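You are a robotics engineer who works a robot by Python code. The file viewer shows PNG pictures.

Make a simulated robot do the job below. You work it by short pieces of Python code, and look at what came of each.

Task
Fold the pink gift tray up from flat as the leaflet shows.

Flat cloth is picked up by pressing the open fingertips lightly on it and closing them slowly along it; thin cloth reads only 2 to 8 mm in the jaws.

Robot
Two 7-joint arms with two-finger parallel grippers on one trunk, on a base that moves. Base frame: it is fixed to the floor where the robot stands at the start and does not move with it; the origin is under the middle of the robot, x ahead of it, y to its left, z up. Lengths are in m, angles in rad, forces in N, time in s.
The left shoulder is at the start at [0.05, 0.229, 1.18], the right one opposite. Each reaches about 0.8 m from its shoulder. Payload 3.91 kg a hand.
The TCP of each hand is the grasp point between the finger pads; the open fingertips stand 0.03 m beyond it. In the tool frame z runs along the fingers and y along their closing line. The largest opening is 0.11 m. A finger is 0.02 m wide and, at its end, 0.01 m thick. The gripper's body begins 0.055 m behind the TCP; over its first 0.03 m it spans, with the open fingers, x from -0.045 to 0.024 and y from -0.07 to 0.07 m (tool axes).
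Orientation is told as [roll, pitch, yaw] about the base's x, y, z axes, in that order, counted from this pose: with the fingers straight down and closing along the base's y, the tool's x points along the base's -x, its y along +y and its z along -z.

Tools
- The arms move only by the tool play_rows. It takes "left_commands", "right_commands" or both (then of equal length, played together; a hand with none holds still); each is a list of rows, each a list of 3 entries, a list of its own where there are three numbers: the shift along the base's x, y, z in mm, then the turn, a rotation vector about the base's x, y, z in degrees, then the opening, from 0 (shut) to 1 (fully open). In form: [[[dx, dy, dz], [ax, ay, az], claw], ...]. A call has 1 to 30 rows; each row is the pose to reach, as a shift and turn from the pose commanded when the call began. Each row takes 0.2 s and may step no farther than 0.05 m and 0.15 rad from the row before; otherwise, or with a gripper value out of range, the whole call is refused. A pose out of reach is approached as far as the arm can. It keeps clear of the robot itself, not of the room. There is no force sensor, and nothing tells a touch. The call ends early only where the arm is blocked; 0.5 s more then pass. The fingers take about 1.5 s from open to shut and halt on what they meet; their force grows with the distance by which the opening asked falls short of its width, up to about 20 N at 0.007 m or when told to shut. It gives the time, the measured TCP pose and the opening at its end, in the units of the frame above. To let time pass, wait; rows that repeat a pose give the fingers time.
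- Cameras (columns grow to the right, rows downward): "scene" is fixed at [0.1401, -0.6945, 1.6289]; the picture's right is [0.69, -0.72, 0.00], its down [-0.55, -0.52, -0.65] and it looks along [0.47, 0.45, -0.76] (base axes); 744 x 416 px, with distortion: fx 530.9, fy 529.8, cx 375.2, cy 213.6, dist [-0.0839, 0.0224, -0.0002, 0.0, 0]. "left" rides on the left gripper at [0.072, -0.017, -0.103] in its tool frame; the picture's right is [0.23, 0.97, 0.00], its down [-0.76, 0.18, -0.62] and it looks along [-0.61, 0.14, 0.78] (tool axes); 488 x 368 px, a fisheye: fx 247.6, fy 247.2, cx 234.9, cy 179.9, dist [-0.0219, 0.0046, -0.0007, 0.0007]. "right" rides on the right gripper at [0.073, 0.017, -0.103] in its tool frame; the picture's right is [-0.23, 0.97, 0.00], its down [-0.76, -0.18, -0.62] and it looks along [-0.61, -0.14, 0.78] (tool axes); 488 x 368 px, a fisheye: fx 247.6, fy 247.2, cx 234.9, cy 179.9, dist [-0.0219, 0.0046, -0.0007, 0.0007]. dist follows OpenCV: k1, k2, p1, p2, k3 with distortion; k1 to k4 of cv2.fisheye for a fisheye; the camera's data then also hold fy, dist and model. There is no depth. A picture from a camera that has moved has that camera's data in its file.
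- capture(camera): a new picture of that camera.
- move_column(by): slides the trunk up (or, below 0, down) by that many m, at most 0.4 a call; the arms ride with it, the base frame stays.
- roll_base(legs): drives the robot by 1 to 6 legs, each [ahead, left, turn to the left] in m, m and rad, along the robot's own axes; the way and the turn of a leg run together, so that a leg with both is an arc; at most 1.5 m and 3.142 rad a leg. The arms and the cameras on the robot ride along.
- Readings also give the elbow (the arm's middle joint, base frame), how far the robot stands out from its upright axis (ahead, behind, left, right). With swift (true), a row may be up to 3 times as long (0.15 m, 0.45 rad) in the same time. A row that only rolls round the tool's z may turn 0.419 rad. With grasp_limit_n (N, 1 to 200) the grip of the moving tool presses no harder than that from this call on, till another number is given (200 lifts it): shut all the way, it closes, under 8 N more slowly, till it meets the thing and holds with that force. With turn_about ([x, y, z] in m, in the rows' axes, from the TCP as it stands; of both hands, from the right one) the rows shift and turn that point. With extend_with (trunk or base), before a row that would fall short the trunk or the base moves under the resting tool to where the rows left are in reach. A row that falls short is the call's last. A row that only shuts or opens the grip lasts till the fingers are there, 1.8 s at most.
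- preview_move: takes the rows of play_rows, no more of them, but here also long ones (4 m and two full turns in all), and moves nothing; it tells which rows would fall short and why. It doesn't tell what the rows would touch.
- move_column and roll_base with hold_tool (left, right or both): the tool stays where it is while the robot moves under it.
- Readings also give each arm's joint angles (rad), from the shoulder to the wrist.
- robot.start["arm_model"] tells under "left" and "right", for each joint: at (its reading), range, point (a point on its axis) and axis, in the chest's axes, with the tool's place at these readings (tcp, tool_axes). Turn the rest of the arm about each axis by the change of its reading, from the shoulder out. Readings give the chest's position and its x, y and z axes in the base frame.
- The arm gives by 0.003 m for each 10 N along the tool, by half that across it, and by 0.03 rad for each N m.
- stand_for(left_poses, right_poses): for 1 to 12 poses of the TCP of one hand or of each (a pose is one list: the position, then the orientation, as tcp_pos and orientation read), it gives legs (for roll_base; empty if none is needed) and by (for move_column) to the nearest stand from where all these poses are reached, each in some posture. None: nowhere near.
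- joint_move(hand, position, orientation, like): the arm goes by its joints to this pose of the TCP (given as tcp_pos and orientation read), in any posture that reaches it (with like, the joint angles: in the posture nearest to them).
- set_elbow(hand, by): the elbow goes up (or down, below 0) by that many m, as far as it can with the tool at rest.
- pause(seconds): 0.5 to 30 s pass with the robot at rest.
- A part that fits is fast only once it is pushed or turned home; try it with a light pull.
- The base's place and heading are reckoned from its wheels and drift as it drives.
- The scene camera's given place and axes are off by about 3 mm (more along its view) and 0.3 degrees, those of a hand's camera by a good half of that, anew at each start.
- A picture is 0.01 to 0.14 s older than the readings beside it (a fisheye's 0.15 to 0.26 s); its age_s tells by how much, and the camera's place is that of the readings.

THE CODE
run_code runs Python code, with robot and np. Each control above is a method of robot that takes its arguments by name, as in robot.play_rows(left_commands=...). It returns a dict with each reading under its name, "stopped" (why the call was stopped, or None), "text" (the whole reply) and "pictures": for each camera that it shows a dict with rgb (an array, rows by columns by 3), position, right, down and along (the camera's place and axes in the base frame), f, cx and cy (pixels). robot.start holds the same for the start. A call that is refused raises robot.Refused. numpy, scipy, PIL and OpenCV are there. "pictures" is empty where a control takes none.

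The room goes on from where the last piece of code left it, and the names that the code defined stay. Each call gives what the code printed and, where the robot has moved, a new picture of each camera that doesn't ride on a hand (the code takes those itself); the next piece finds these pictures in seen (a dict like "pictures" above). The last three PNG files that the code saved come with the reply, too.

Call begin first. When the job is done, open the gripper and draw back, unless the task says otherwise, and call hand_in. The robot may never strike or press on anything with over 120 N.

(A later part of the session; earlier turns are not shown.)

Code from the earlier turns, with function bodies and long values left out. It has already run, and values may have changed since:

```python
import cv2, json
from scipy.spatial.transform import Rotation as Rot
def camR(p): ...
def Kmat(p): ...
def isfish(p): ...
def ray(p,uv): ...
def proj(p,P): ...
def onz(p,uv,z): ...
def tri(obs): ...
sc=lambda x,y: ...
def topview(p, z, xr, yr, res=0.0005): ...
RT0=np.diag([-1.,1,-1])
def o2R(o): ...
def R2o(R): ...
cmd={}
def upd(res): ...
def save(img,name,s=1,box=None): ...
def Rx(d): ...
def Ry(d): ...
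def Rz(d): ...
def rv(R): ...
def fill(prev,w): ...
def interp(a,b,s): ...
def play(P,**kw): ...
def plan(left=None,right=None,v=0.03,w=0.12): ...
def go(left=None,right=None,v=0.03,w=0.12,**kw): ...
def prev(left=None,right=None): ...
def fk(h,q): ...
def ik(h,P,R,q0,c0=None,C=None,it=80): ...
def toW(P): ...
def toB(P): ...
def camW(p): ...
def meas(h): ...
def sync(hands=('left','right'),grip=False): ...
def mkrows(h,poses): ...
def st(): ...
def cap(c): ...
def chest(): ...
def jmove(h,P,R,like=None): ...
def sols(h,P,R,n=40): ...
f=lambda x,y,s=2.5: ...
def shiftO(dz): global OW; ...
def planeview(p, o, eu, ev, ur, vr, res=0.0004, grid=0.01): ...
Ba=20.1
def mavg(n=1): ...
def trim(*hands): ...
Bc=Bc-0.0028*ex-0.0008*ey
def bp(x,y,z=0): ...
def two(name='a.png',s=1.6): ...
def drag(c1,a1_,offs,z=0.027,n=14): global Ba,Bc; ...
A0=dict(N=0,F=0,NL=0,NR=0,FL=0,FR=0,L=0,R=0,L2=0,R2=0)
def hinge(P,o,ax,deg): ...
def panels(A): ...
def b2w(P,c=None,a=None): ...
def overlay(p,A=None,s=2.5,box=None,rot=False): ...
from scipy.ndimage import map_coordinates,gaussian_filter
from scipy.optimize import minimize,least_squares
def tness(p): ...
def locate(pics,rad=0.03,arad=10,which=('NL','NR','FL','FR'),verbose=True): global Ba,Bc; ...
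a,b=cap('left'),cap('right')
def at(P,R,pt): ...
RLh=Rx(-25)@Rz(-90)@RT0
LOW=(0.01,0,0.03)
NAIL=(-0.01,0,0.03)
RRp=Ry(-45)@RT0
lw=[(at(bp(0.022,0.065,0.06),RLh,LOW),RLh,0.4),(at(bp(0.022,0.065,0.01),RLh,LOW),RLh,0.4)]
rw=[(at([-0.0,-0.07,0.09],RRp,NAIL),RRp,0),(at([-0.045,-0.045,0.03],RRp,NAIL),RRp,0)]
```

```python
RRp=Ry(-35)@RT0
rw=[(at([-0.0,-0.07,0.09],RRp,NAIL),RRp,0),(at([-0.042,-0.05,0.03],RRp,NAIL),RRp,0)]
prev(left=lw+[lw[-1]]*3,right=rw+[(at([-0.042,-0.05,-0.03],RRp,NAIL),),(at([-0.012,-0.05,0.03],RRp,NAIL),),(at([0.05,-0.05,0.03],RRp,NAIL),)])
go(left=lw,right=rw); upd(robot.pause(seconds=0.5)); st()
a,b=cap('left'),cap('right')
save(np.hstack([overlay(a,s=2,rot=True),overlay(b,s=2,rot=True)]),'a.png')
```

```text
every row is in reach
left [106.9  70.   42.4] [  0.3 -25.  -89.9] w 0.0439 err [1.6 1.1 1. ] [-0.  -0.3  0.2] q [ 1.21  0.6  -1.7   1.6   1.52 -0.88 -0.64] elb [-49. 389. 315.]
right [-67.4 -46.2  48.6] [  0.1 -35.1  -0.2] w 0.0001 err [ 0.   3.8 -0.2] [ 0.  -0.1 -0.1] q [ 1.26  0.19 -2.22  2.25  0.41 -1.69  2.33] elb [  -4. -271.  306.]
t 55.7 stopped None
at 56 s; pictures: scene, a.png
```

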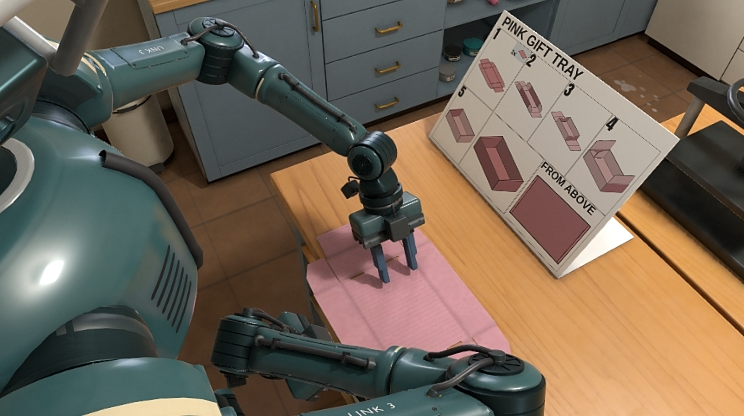

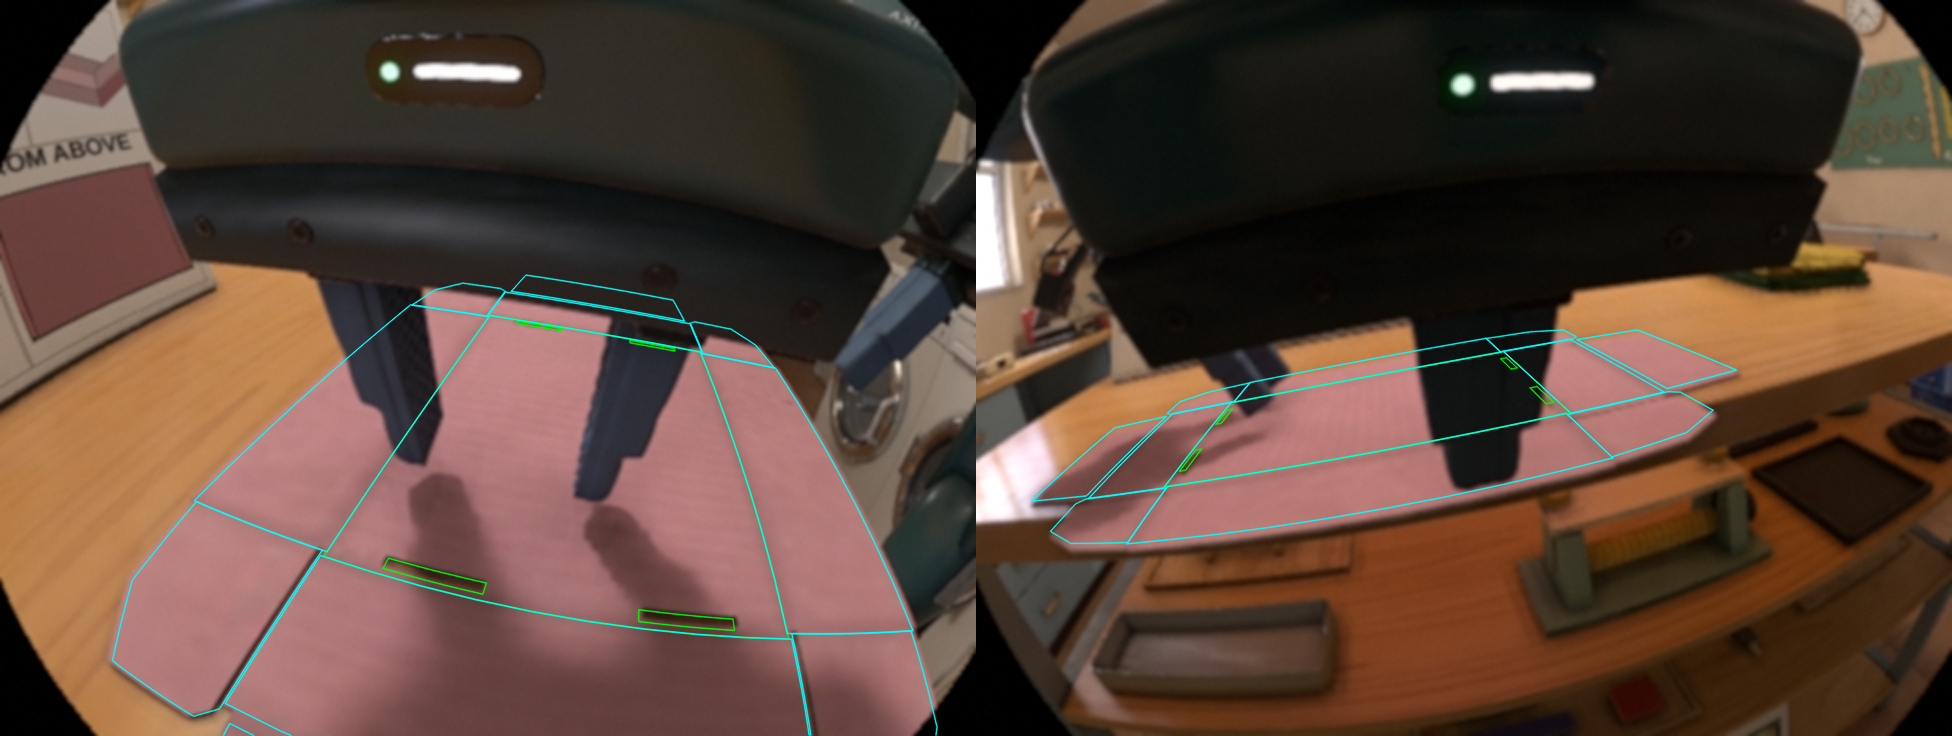

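```python
def show(A=None,name='a.png',s=2,ov=True):
    global a,b
    upd(robot.pause(seconds=0.5)); a,b=cap('left'),cap('right')
    if ov: save(np.hstack([overlay(a,A,s=s,rot=True),overlay(b,A,s=s,rot=True)]),name)
    else: save(np.hstack([a['rgb'][::-1,::-1],b['rgb'][::-1,::-1]]),name,s)
trim('right')
go(left=(at(bp(0.022,0.065,-0.003),RLh,LOW),),v=0.004); st()
N_=lambda x,z,y=-0.05:(at([x,y,z],RRp,NAIL),)
go(right=[N_(-0.042,-0.025),N_(-0.014,-0.025)],v=0.012)
go(right=[N_(-0.014,0.0),N_(-0.010,0.028)],v=0.006); st()
show(dict(N=45))
```

```text
left [107.1  69.   32.6] [  0.2 -25.2 -90.1] w 0.0439 err [1.8 0.1 4.2] [-0.2 -0.2  0. ] q [ 1.19  0.59 -1.7   1.57  1.51 -0.87 -0.66] elb [-51. 384. 307.]
right [-69.2 -50.4  48.7] [  0.  -35.1  -0.2] w 0.0001 err [-1.8 -0.4 -0.1] [-0.  -0.1 -0.2] q [ 1.26  0.2  -2.22  2.26  0.4  -1.7   2.33] elb [  -3. -272.  305.]
t 57.7 stopped None
left [107.4  67.3  32.9] [  0.4 -25.4 -89.9] w 0.0436 err [ 2.2 -1.7  4.5] [-0.4 -0.4  0.2] q [ 1.19  0.59 -1.7   1.57  1.51 -0.87 -0.66] elb [-51. 384. 308.]
right [-36.7 -53.5  45.6] [  0.  -34.9  -0.2] w 0.0001 err [-1.3 -3.5 -1.2] [ 0.   0.1 -0.2] q [ 1.27  0.27 -2.18  2.2   0.4  -1.6   2.23] elb [  -3. -298.  309.]
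t 62.3 stopped None
at 63 s; pictures: scene, a.png
```

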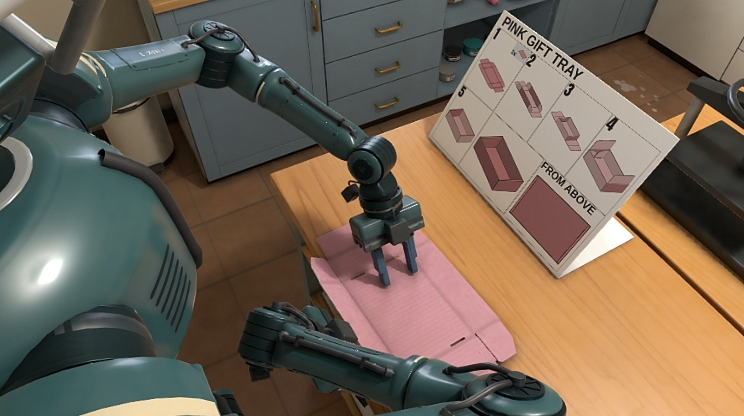

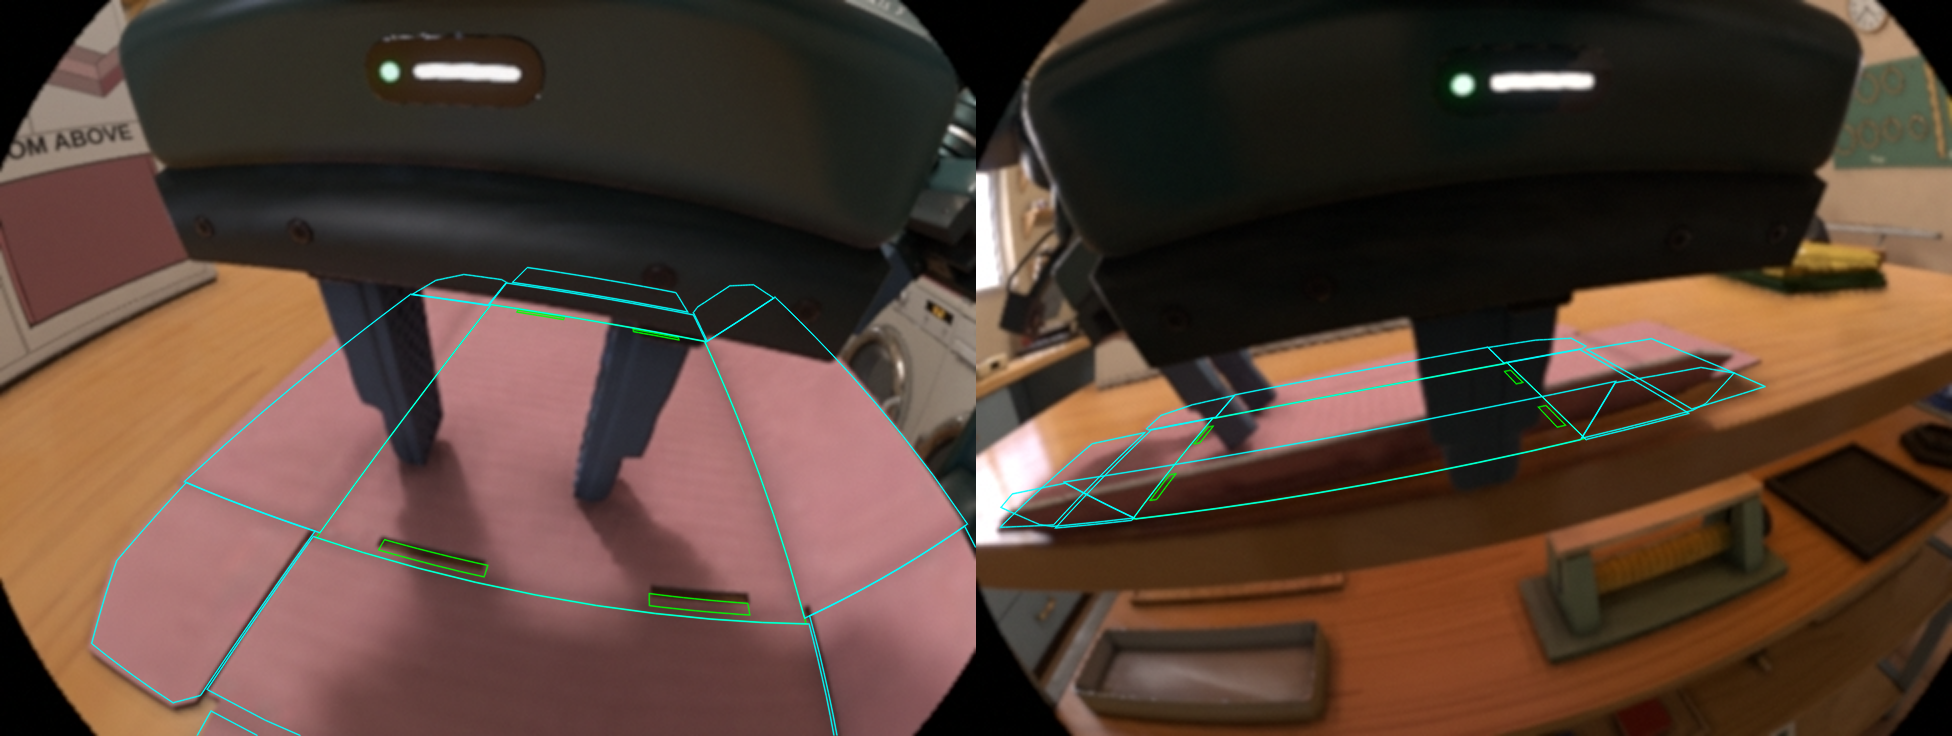

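```python
cx_=Bc[0]-0.065
def arc(t,r=0.04,y=-0.02): 
    t=np.radians(t); return N_(cx_-r*np.cos(t)-0.0015*np.sin(t),r*np.sin(t),y)
go(right=[arc(55,y=-0.035),arc(65,y=-0.02),arc(75,y=-0.01),arc(85,y=-0.01),arc(95,y=-0.01)],v=0.006); st()
show(dict(N=95))
go(right=[N_(-0.04,0.045,-0.01)],v=0.008)
show(dict(N=60),'b.png')
```

```text
left [106.7  67.9  32.3] [  0.5 -25.3 -90. ] w 0.043 err [ 1.4 -1.1  3.9] [-0.3 -0.5  0.2] q [ 1.18  0.58 -1.7   1.57  1.51 -0.86 -0.66] elb [-50. 384. 307.]
right [ -6.3 -13.1  59.2] [  0.1 -34.9  -0.2] w 0.0001 err [-1.7 -3.1  0.5] [ 0.   0.1 -0.2] q [ 1.29  0.19 -2.07  2.08  0.51 -1.57  2.15] elb [   2. -273.  318.]
t 65.6 stopped None
at 69 s; pictures: scene, a.png, b.png
```

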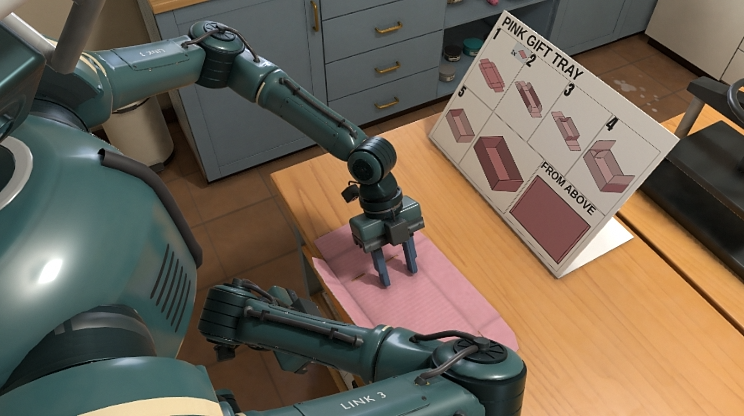

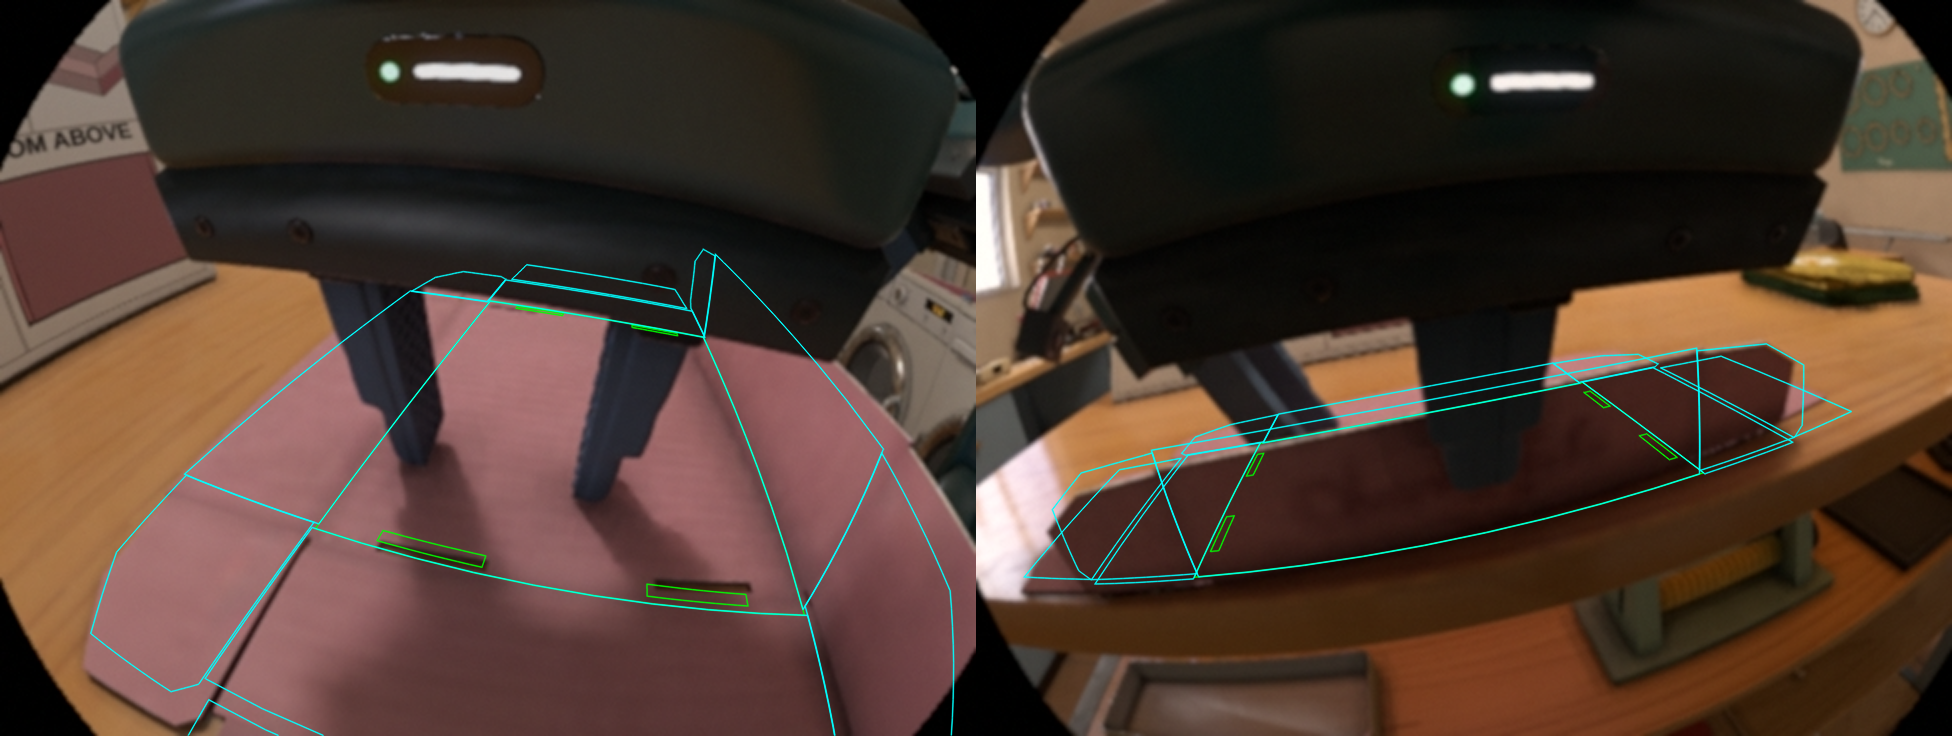

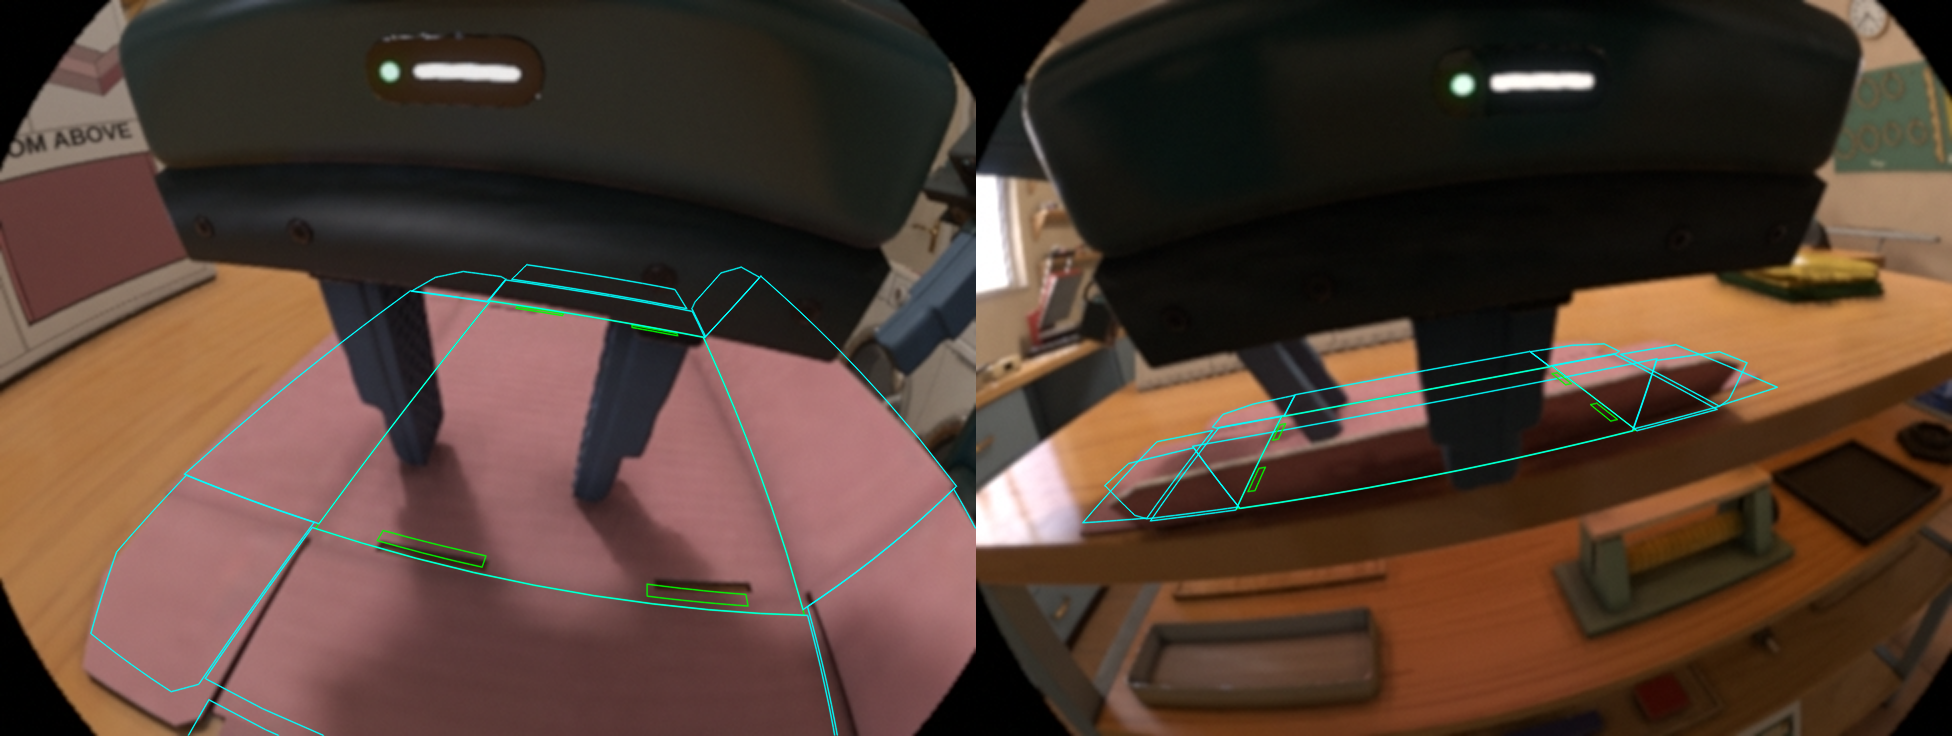

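```python
go(left=(at(bp(0.022,0.065,0.02),RLh,LOW),),v=0.01)
RLh=Rx(-12)@Rz(-90)@RT0
go(left=(at(bp(0.022,0.02,0.06),RLh,LOW),RLh,1),right=N_(-0.04,0.08,-0.03))
show(); locate([a],0.016,8)
save(np.hstack([overlay(a,dict(N=42),s=2,rot=True),overlay(b,dict(N=42),s=2,rot=True)]),'a.png')
```

```text
blank [90.  -0.2  5. ] score 0.016
at 71 s; pictures: scene, a.png
```

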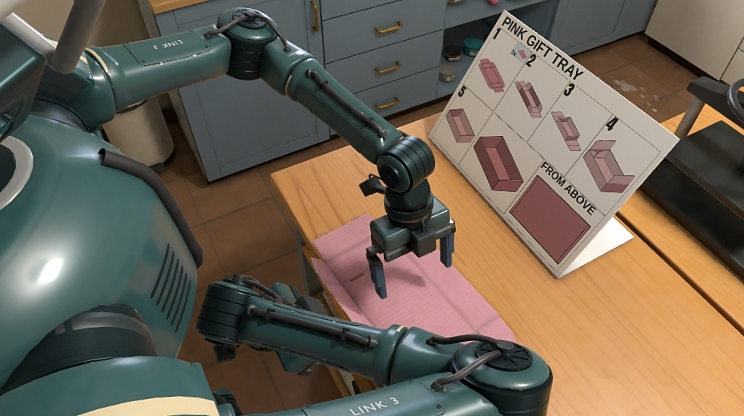

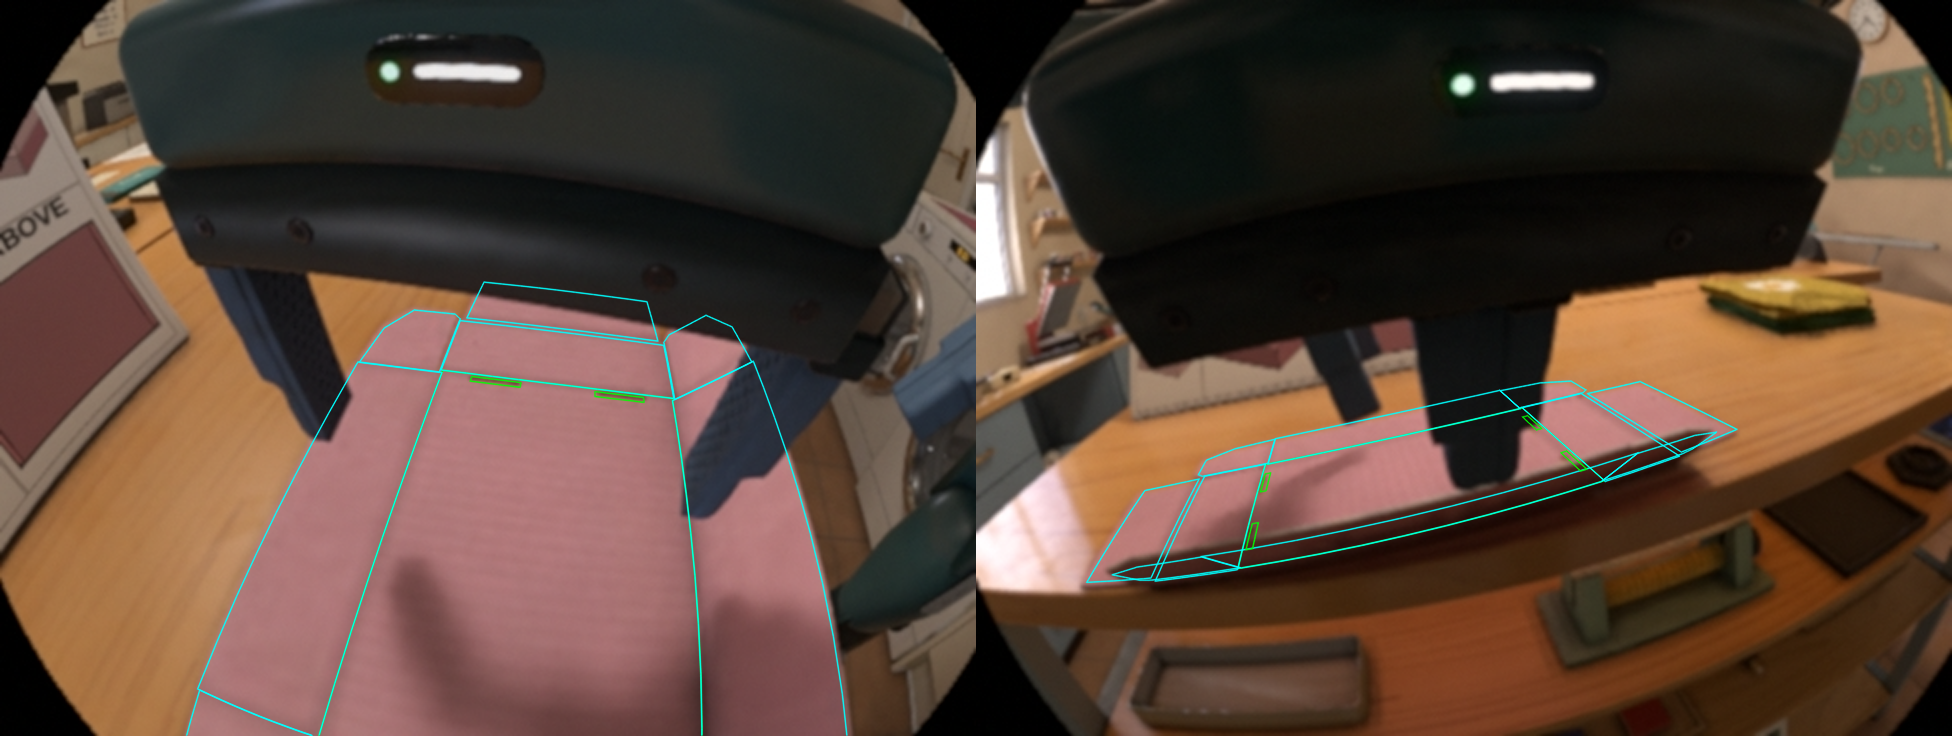

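```python
RLh=Rz(Ba)@Rx(-12)@Rz(-90)@RT0; RRp=Rz(Ba)@Ry(-38)@RT0
def arcB(t,r=0.04,y=-0.015,off=0.0015):
    t=np.radians(t); return (at(bp(-0.065-r*np.cos(t)-off*np.sin(t),y,0.001+r*np.sin(t)-off*np.cos(t)),RRp,NAIL),RRp)
lw=[(at(bp(0.035,0.02,0.03),RLh,LOW),RLh,0.65),(at(bp(0.035,0.02,0.008),RLh,LOW),RLh,0.65)]
rw=[(at(bp(-0.125,-0.015,0.05),RRp,NAIL),RRp),(at(bp(-0.115,-0.015,0.022),RRp,NAIL),RRp)]
prev(left=lw+[lw[-1]]*3,right=rw+[arcB(60),arcB(100),arcB(135)])
go(left=lw,right=rw,v=0.015); trim('left','right')
go(left=(at(bp(0.035,0.02,-0.0045),RLh,LOW),),v=0.004); st()
go(right=[arcB(t) for t in range(45,121,15)],v=0.006); st()
show(dict(N=120))
```

```text
every row is in reach
left [124.7  19.   32.6] [  0.1 -12.  -85. ] w 0.0717 err [ 1.3 -0.2  5.7] [ 0.  -0.1  0. ] q [ 1.27  0.32 -1.77  1.41  1.4  -1.05 -0.37] elb [-10. 309. 319.]
right [-49.5 -27.7  40.1] [ -0.1 -37.9   5. ] w 0.0001 err [-0.  -0.3  0.6] [-0.1  0.1 -0.1] q [ 1.24  0.17 -2.22  2.17  0.33 -1.63  2.23] elb [  -3. -267.  300.]
t 74.8 stopped None
left [125.1  18.9  32.6] [  0.1 -12.1 -84.8] w 0.0717 err [ 1.6 -0.3  5.7] [-0.1 -0.1  0.3] q [ 1.27  0.32 -1.77  1.41  1.4  -1.05 -0.36] elb [-12. 305. 318.]
right [ 18.8 -21.7  54.5] [ -0.1 -37.8   5. ] w 0.0001 err [-0.1 -0.3  0.6] [-0.1  0.2 -0.1] q [ 1.36  0.23 -2.15  2.07  0.44 -1.45  2.11] elb [   9. -285.  334.]
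t 77.9 stopped None
at 78 s; pictures: scene, a.png
```

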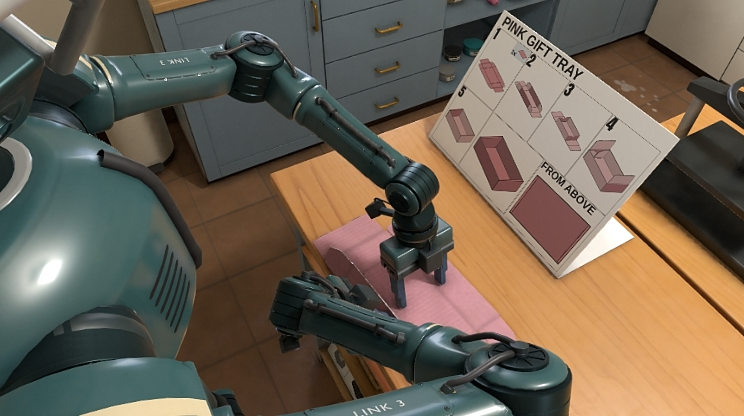

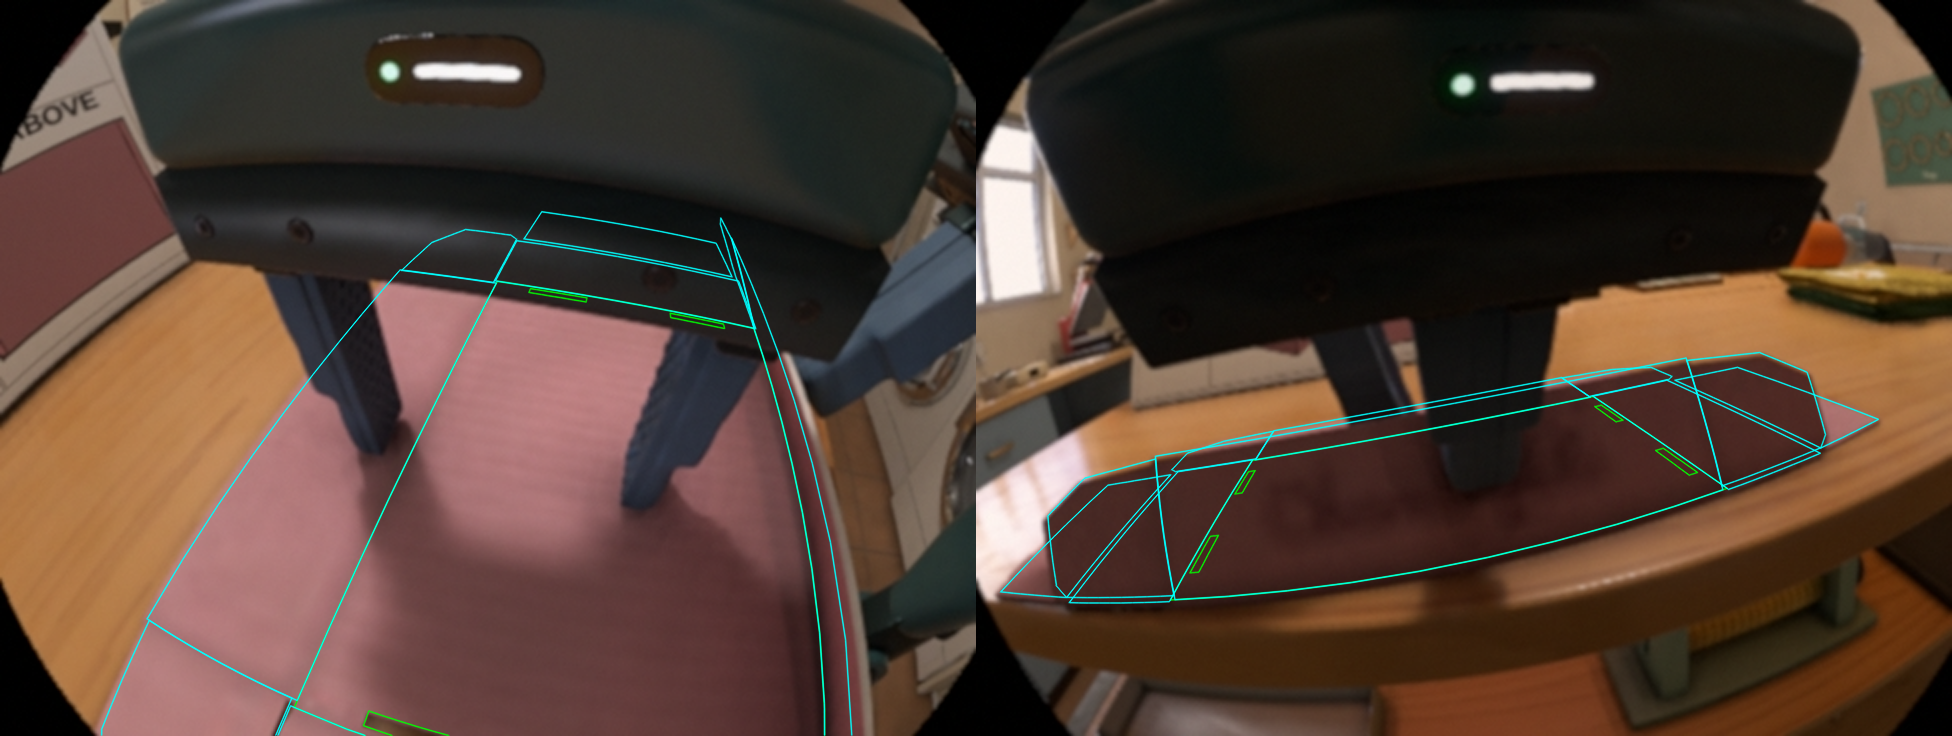

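```python
def fan(p,key,angs,A=None,s=3,box=None,rot=True):
    im=cv2.resize(p['rgb'],None,fx=s,fy=s,interpolation=cv2.INTER_CUBIC)
    if rot: im=im[::-1,::-1].copy()
    H,W=im.shape[:2]
    def px(Q):
        uv=(proj(p,Q)+.5)*s-.5
        return np.c_[W-1-uv[:,0],H-1-uv[:,1]] if rot else uv
    for t in angs:
        P=b2w(panels({**A0,**(A or {}),key:t})[key])
        e=(P[1],P[2]) if key in('N','F') else ((P[3],P[4]) if key in('NL','NR','FL','FR') else (P[2],P[3]))
        uv=px(np.linspace(e[0],e[1],25))
        for u in uv: cv2.circle(im,(int(u[0]),int(u[1])),1,(0,255,0) if t%30==0 else (0,255,255),-1)
        for j in(0,8,16,24): cv2.putText(im,str(t),(int(uv[j,0])+2,int(uv[j,1])),0,0.35,(255,255,255),1)
    if box: im=im[box[1]:box[3],box[0]:box[2]]
    return im
go(right=[arcB(t) for t in (105,90,75)]+[(at(bp(-0.11,-0.015,0.04),RRp,NAIL),)],v=0.008)
upd(robot.pause(seconds=1)); a=cap('left'); save(fan(a,'N',range(60,131,10)),'a.png')
```

```text
at 82 s; pictures: scene, a.png
```

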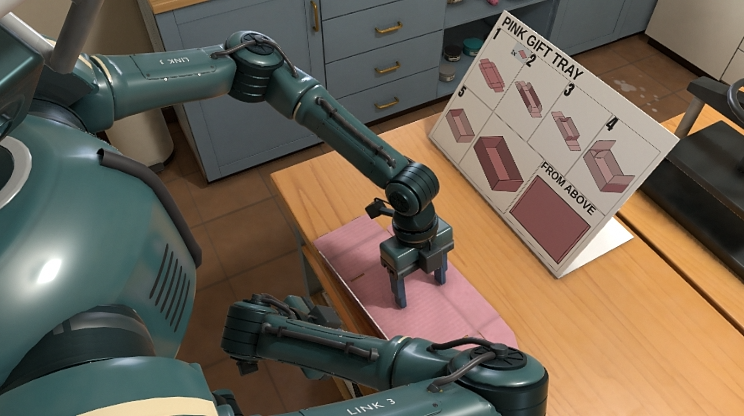

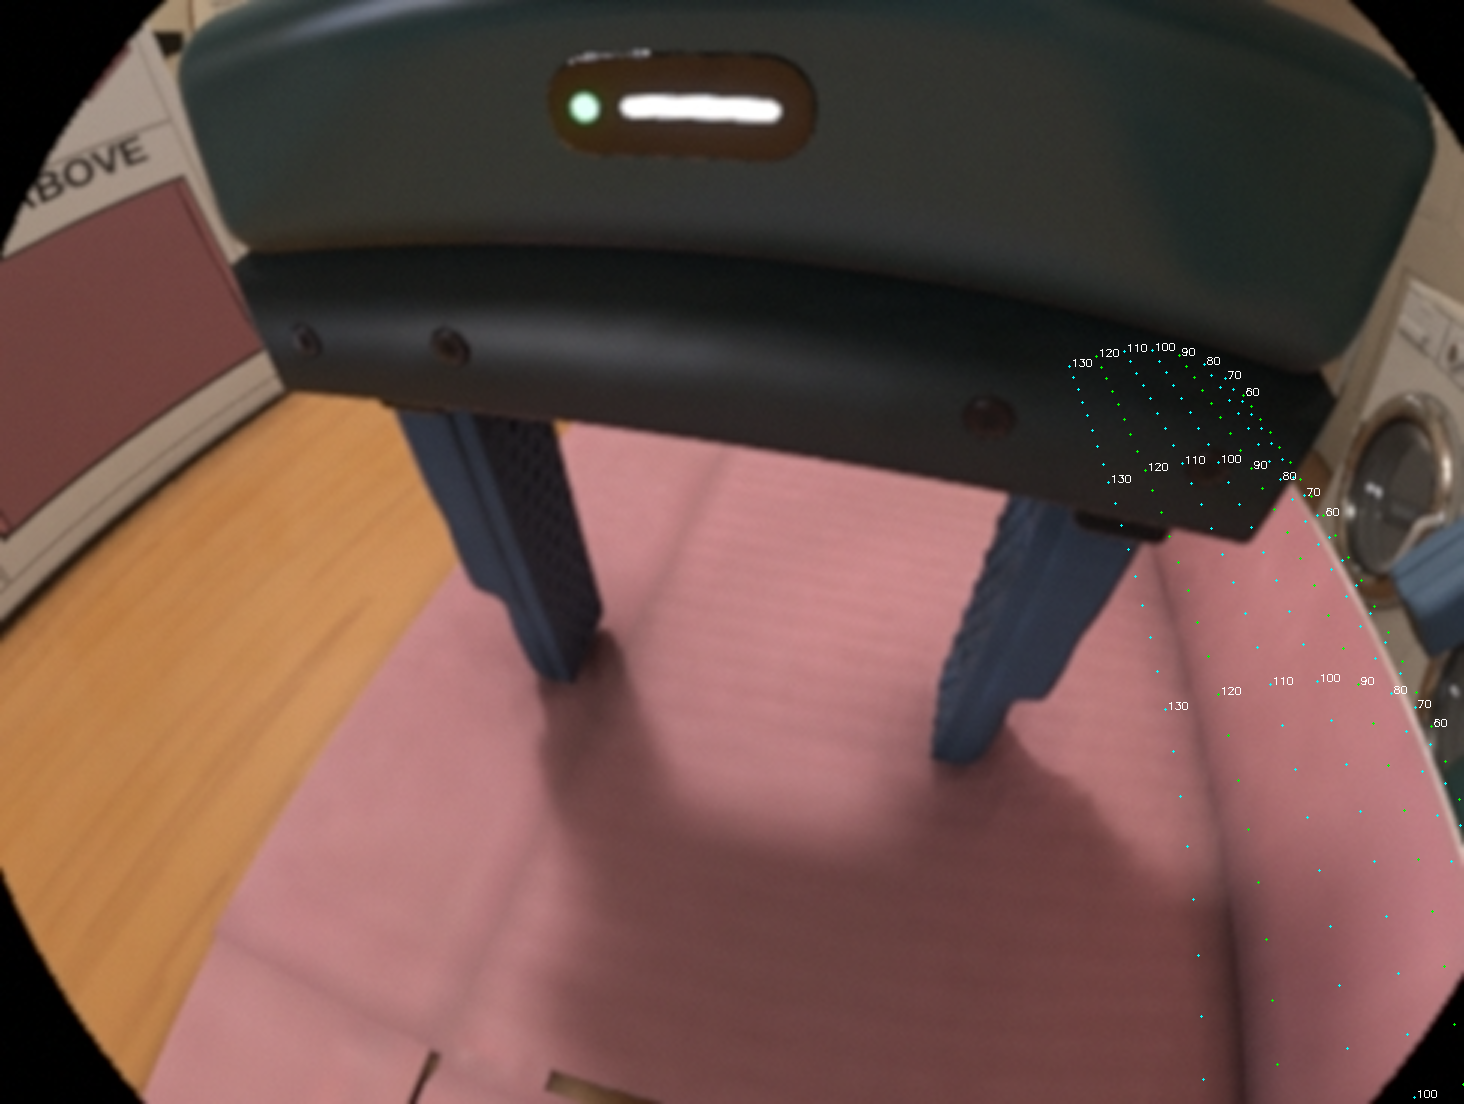

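```python
go(right=[arcB(t) for t in (65,80,95,110,120,130,137)],v=0.007); st()
upd(robot.pause(seconds=0.5)); a=cap('left'); i1=fan(a,'N',range(60,151,10),box=(900,300,1464,1104))
go(right=[arcB(t) for t in (120,105,90,75)]+[(at(bp(-0.11,-0.015,0.04),RRp,NAIL),)],v=0.008)
upd(robot.pause(seconds=1)); a=cap('left'); i2=fan(a,'N',range(60,131,10),box=(900,300,1464,1104))
upd(robot.pause(seconds=20)); a=cap('left'); i3=fan(a,'N',range(60,131,10),box=(900,300,1464,1104))
save(np.hstack([i1,i2,i3]),'a.png')
```

```text
left [125.2  18.9  32.6] [  0.1 -12.1 -84.8] w 0.0717 err [ 1.8 -0.4  5.7] [-0.1 -0.1  0.3] q [ 1.26  0.32 -1.77  1.4   1.4  -1.05 -0.37] elb [-14. 308. 320.]
right [ 27.2 -20.2  46.8] [ -0.1 -37.9   5.1] w 0.0001 err [-1.3  0.4 -0.1] [-0.1  0.1  0. ] q [ 1.35  0.22 -2.15  2.02  0.43 -1.41  2.09] elb [   5. -280.  331.]
t 85.0 stopped None
at 109 s; pictures: scene, a.png
```

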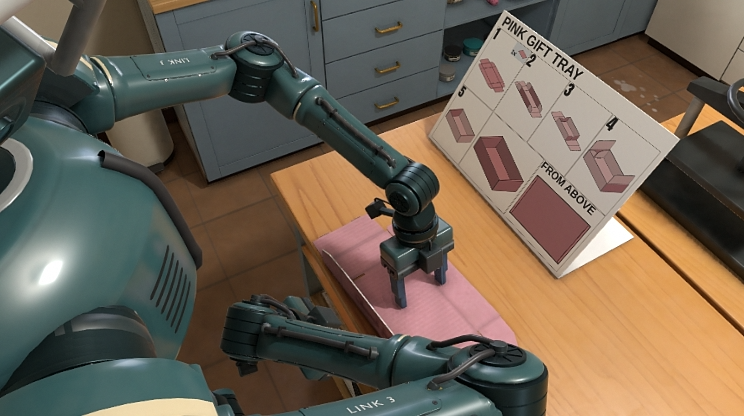

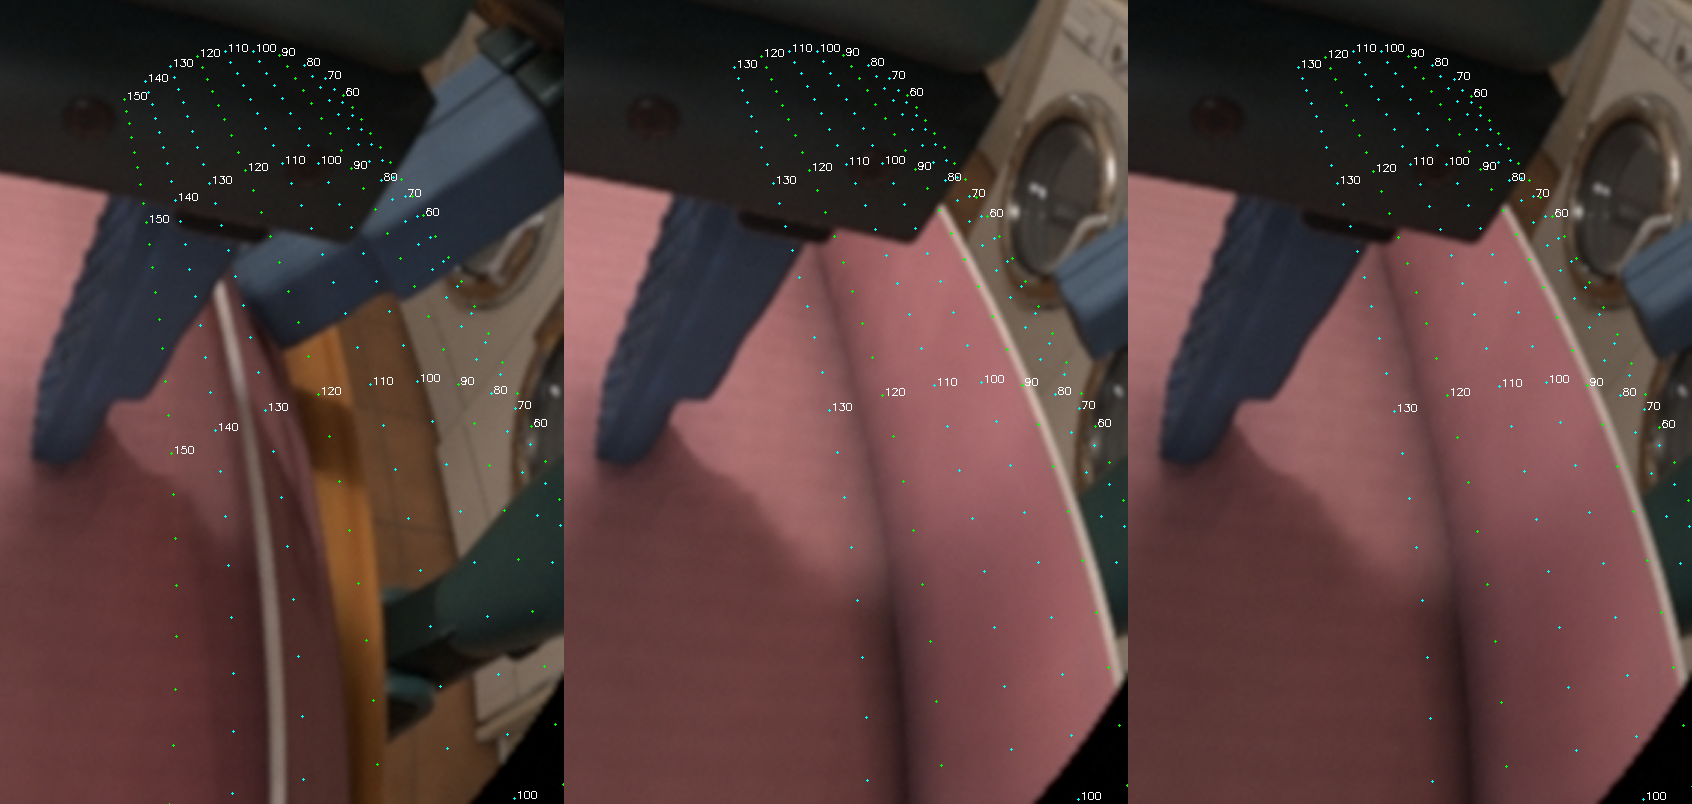

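```python
go(left=(at(bp(0.035,0.02,0.03),RLh,LOW),),v=0.01)
go(left=(at(bp(0.03,0.03,0.075),RLh,LOW),),right=[(at(bp(-0.12,-0.05,0.08),RRp,NAIL),),([0.02,-0.3,0.16],RT0)])
RG=Rz(Ba-90)@RT0
go(left=(bp(-0.066,0.0,0.10),RG,0.35)); trim('left')
show(dict(N=89))
def turnpath(h,c1,a1_,n,lift=0.003):
    c0=np.r_[Bc[:2],0]; P0=cmd[h][0]; R0_=cmd[h][1]; out=[]
    for i in range(1,n+1):
        s=i/n; s=0.5*s+0.5*s*s*(3-2*s); Rr=Rz((a1_-Ba)*s)
        out.append((c0+(np.r_[c1,0]-c0)*s+Rr@(P0-c0)+[0,0,lift],Rr@R0_))
    return out
prev(left=turnpath('left',[0.084,0.0],180,10,-0.045))
```

```text
every row is in reach
at 116 s; pictures: scene, a.png
```

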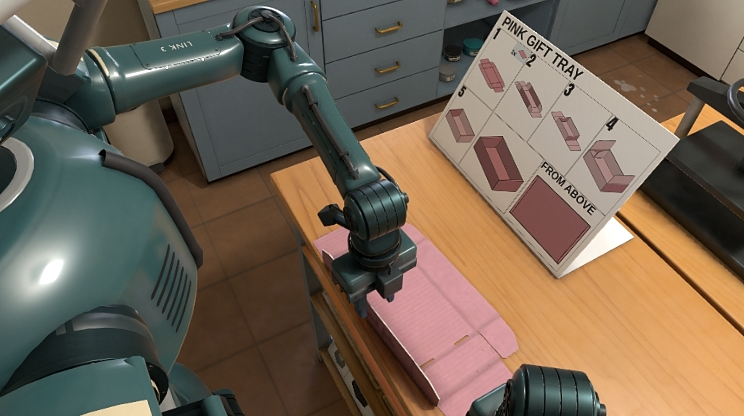

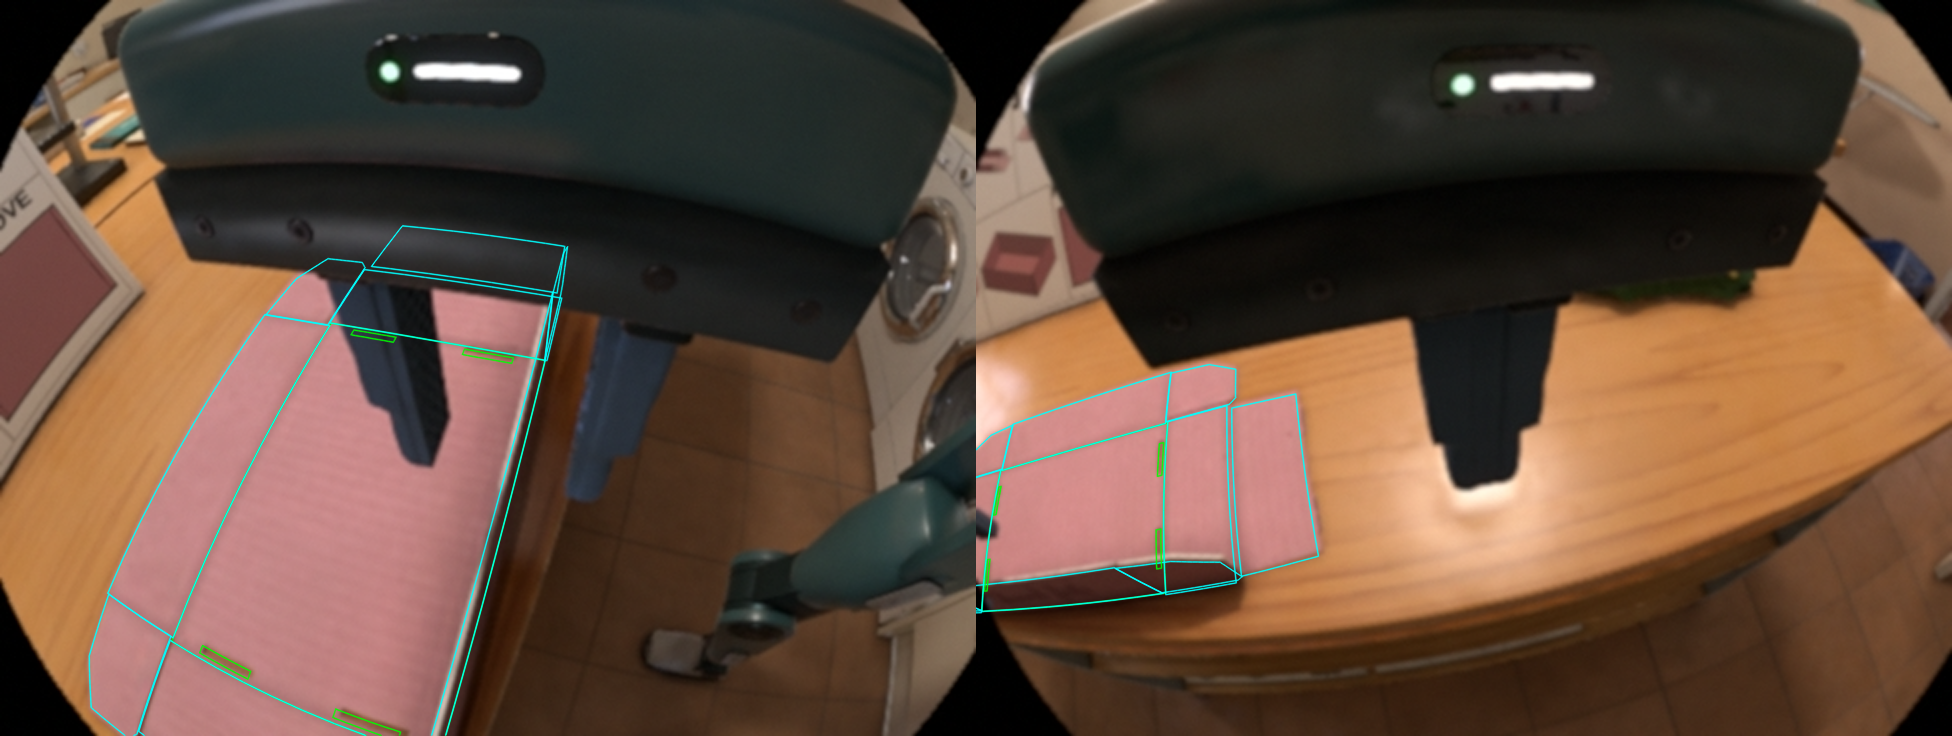

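```python
go(left=(bp(-0.0645,0.0,0.052),),v=0.012)
go(left=(None,None,0),grasp_limit_n=15); st()
go(left=(cmd['left'][0]+[0,0,0.006],),v=0.004)
tp=turnpath('left',[0.084,0.0],180,28,0)
go(left=tp[:14],v=0.03,w=0.14); show(ov=False,name='b.png',s=1.5); save(cap('scene'),'c.png')
go(left=tp[14:],v=0.03,w=0.14); st()
Bc=np.array([0.084,0,0]); Ba=0.0
show(dict(F=90))
```

```text
left [27.2 -5.6 52.8] [  0.2   0.3 -84.9] w 0.0017 err [1.4 0.2 0.8] [ 0.3 -0.2  0.1] q [ 1.34  0.22 -1.86  1.7   1.29 -1.28  0.07] elb [  1. 278. 335.]
right [  21.7 -301.   161.2] [0.2 0.  0. ] w 0.0001 err [ 1.7 -1.   1.2] [0.2 0.  0. ] q [ 1.84  1.24 -2.1   2.15  1.5  -1.29  0.91] elb [-168. -516.  434.]
t 118.8 stopped None
left [149.2   0.5  58.5] [-0.   0.2 89.8] w 0.0013 err [0.7 0.5 0.5] [-0.2  0.  -0.2] q [ 1.21  0.14 -1.55  1.2   1.24 -1.41  2.64] elb [ -8. 253. 300.]
right [  21.7 -301.   161.2] [0.2 0.  0. ] w 0.0001 err [ 1.7 -1.   1.2] [0.2 0.  0. ] q [ 1.84  1.24 -2.1   2.15  1.5  -1.29  0.91] elb [-173. -520.  435.]
t 126.4 stopped None
at 127 s; pictures: scene, b.png, c.png, a.png
```

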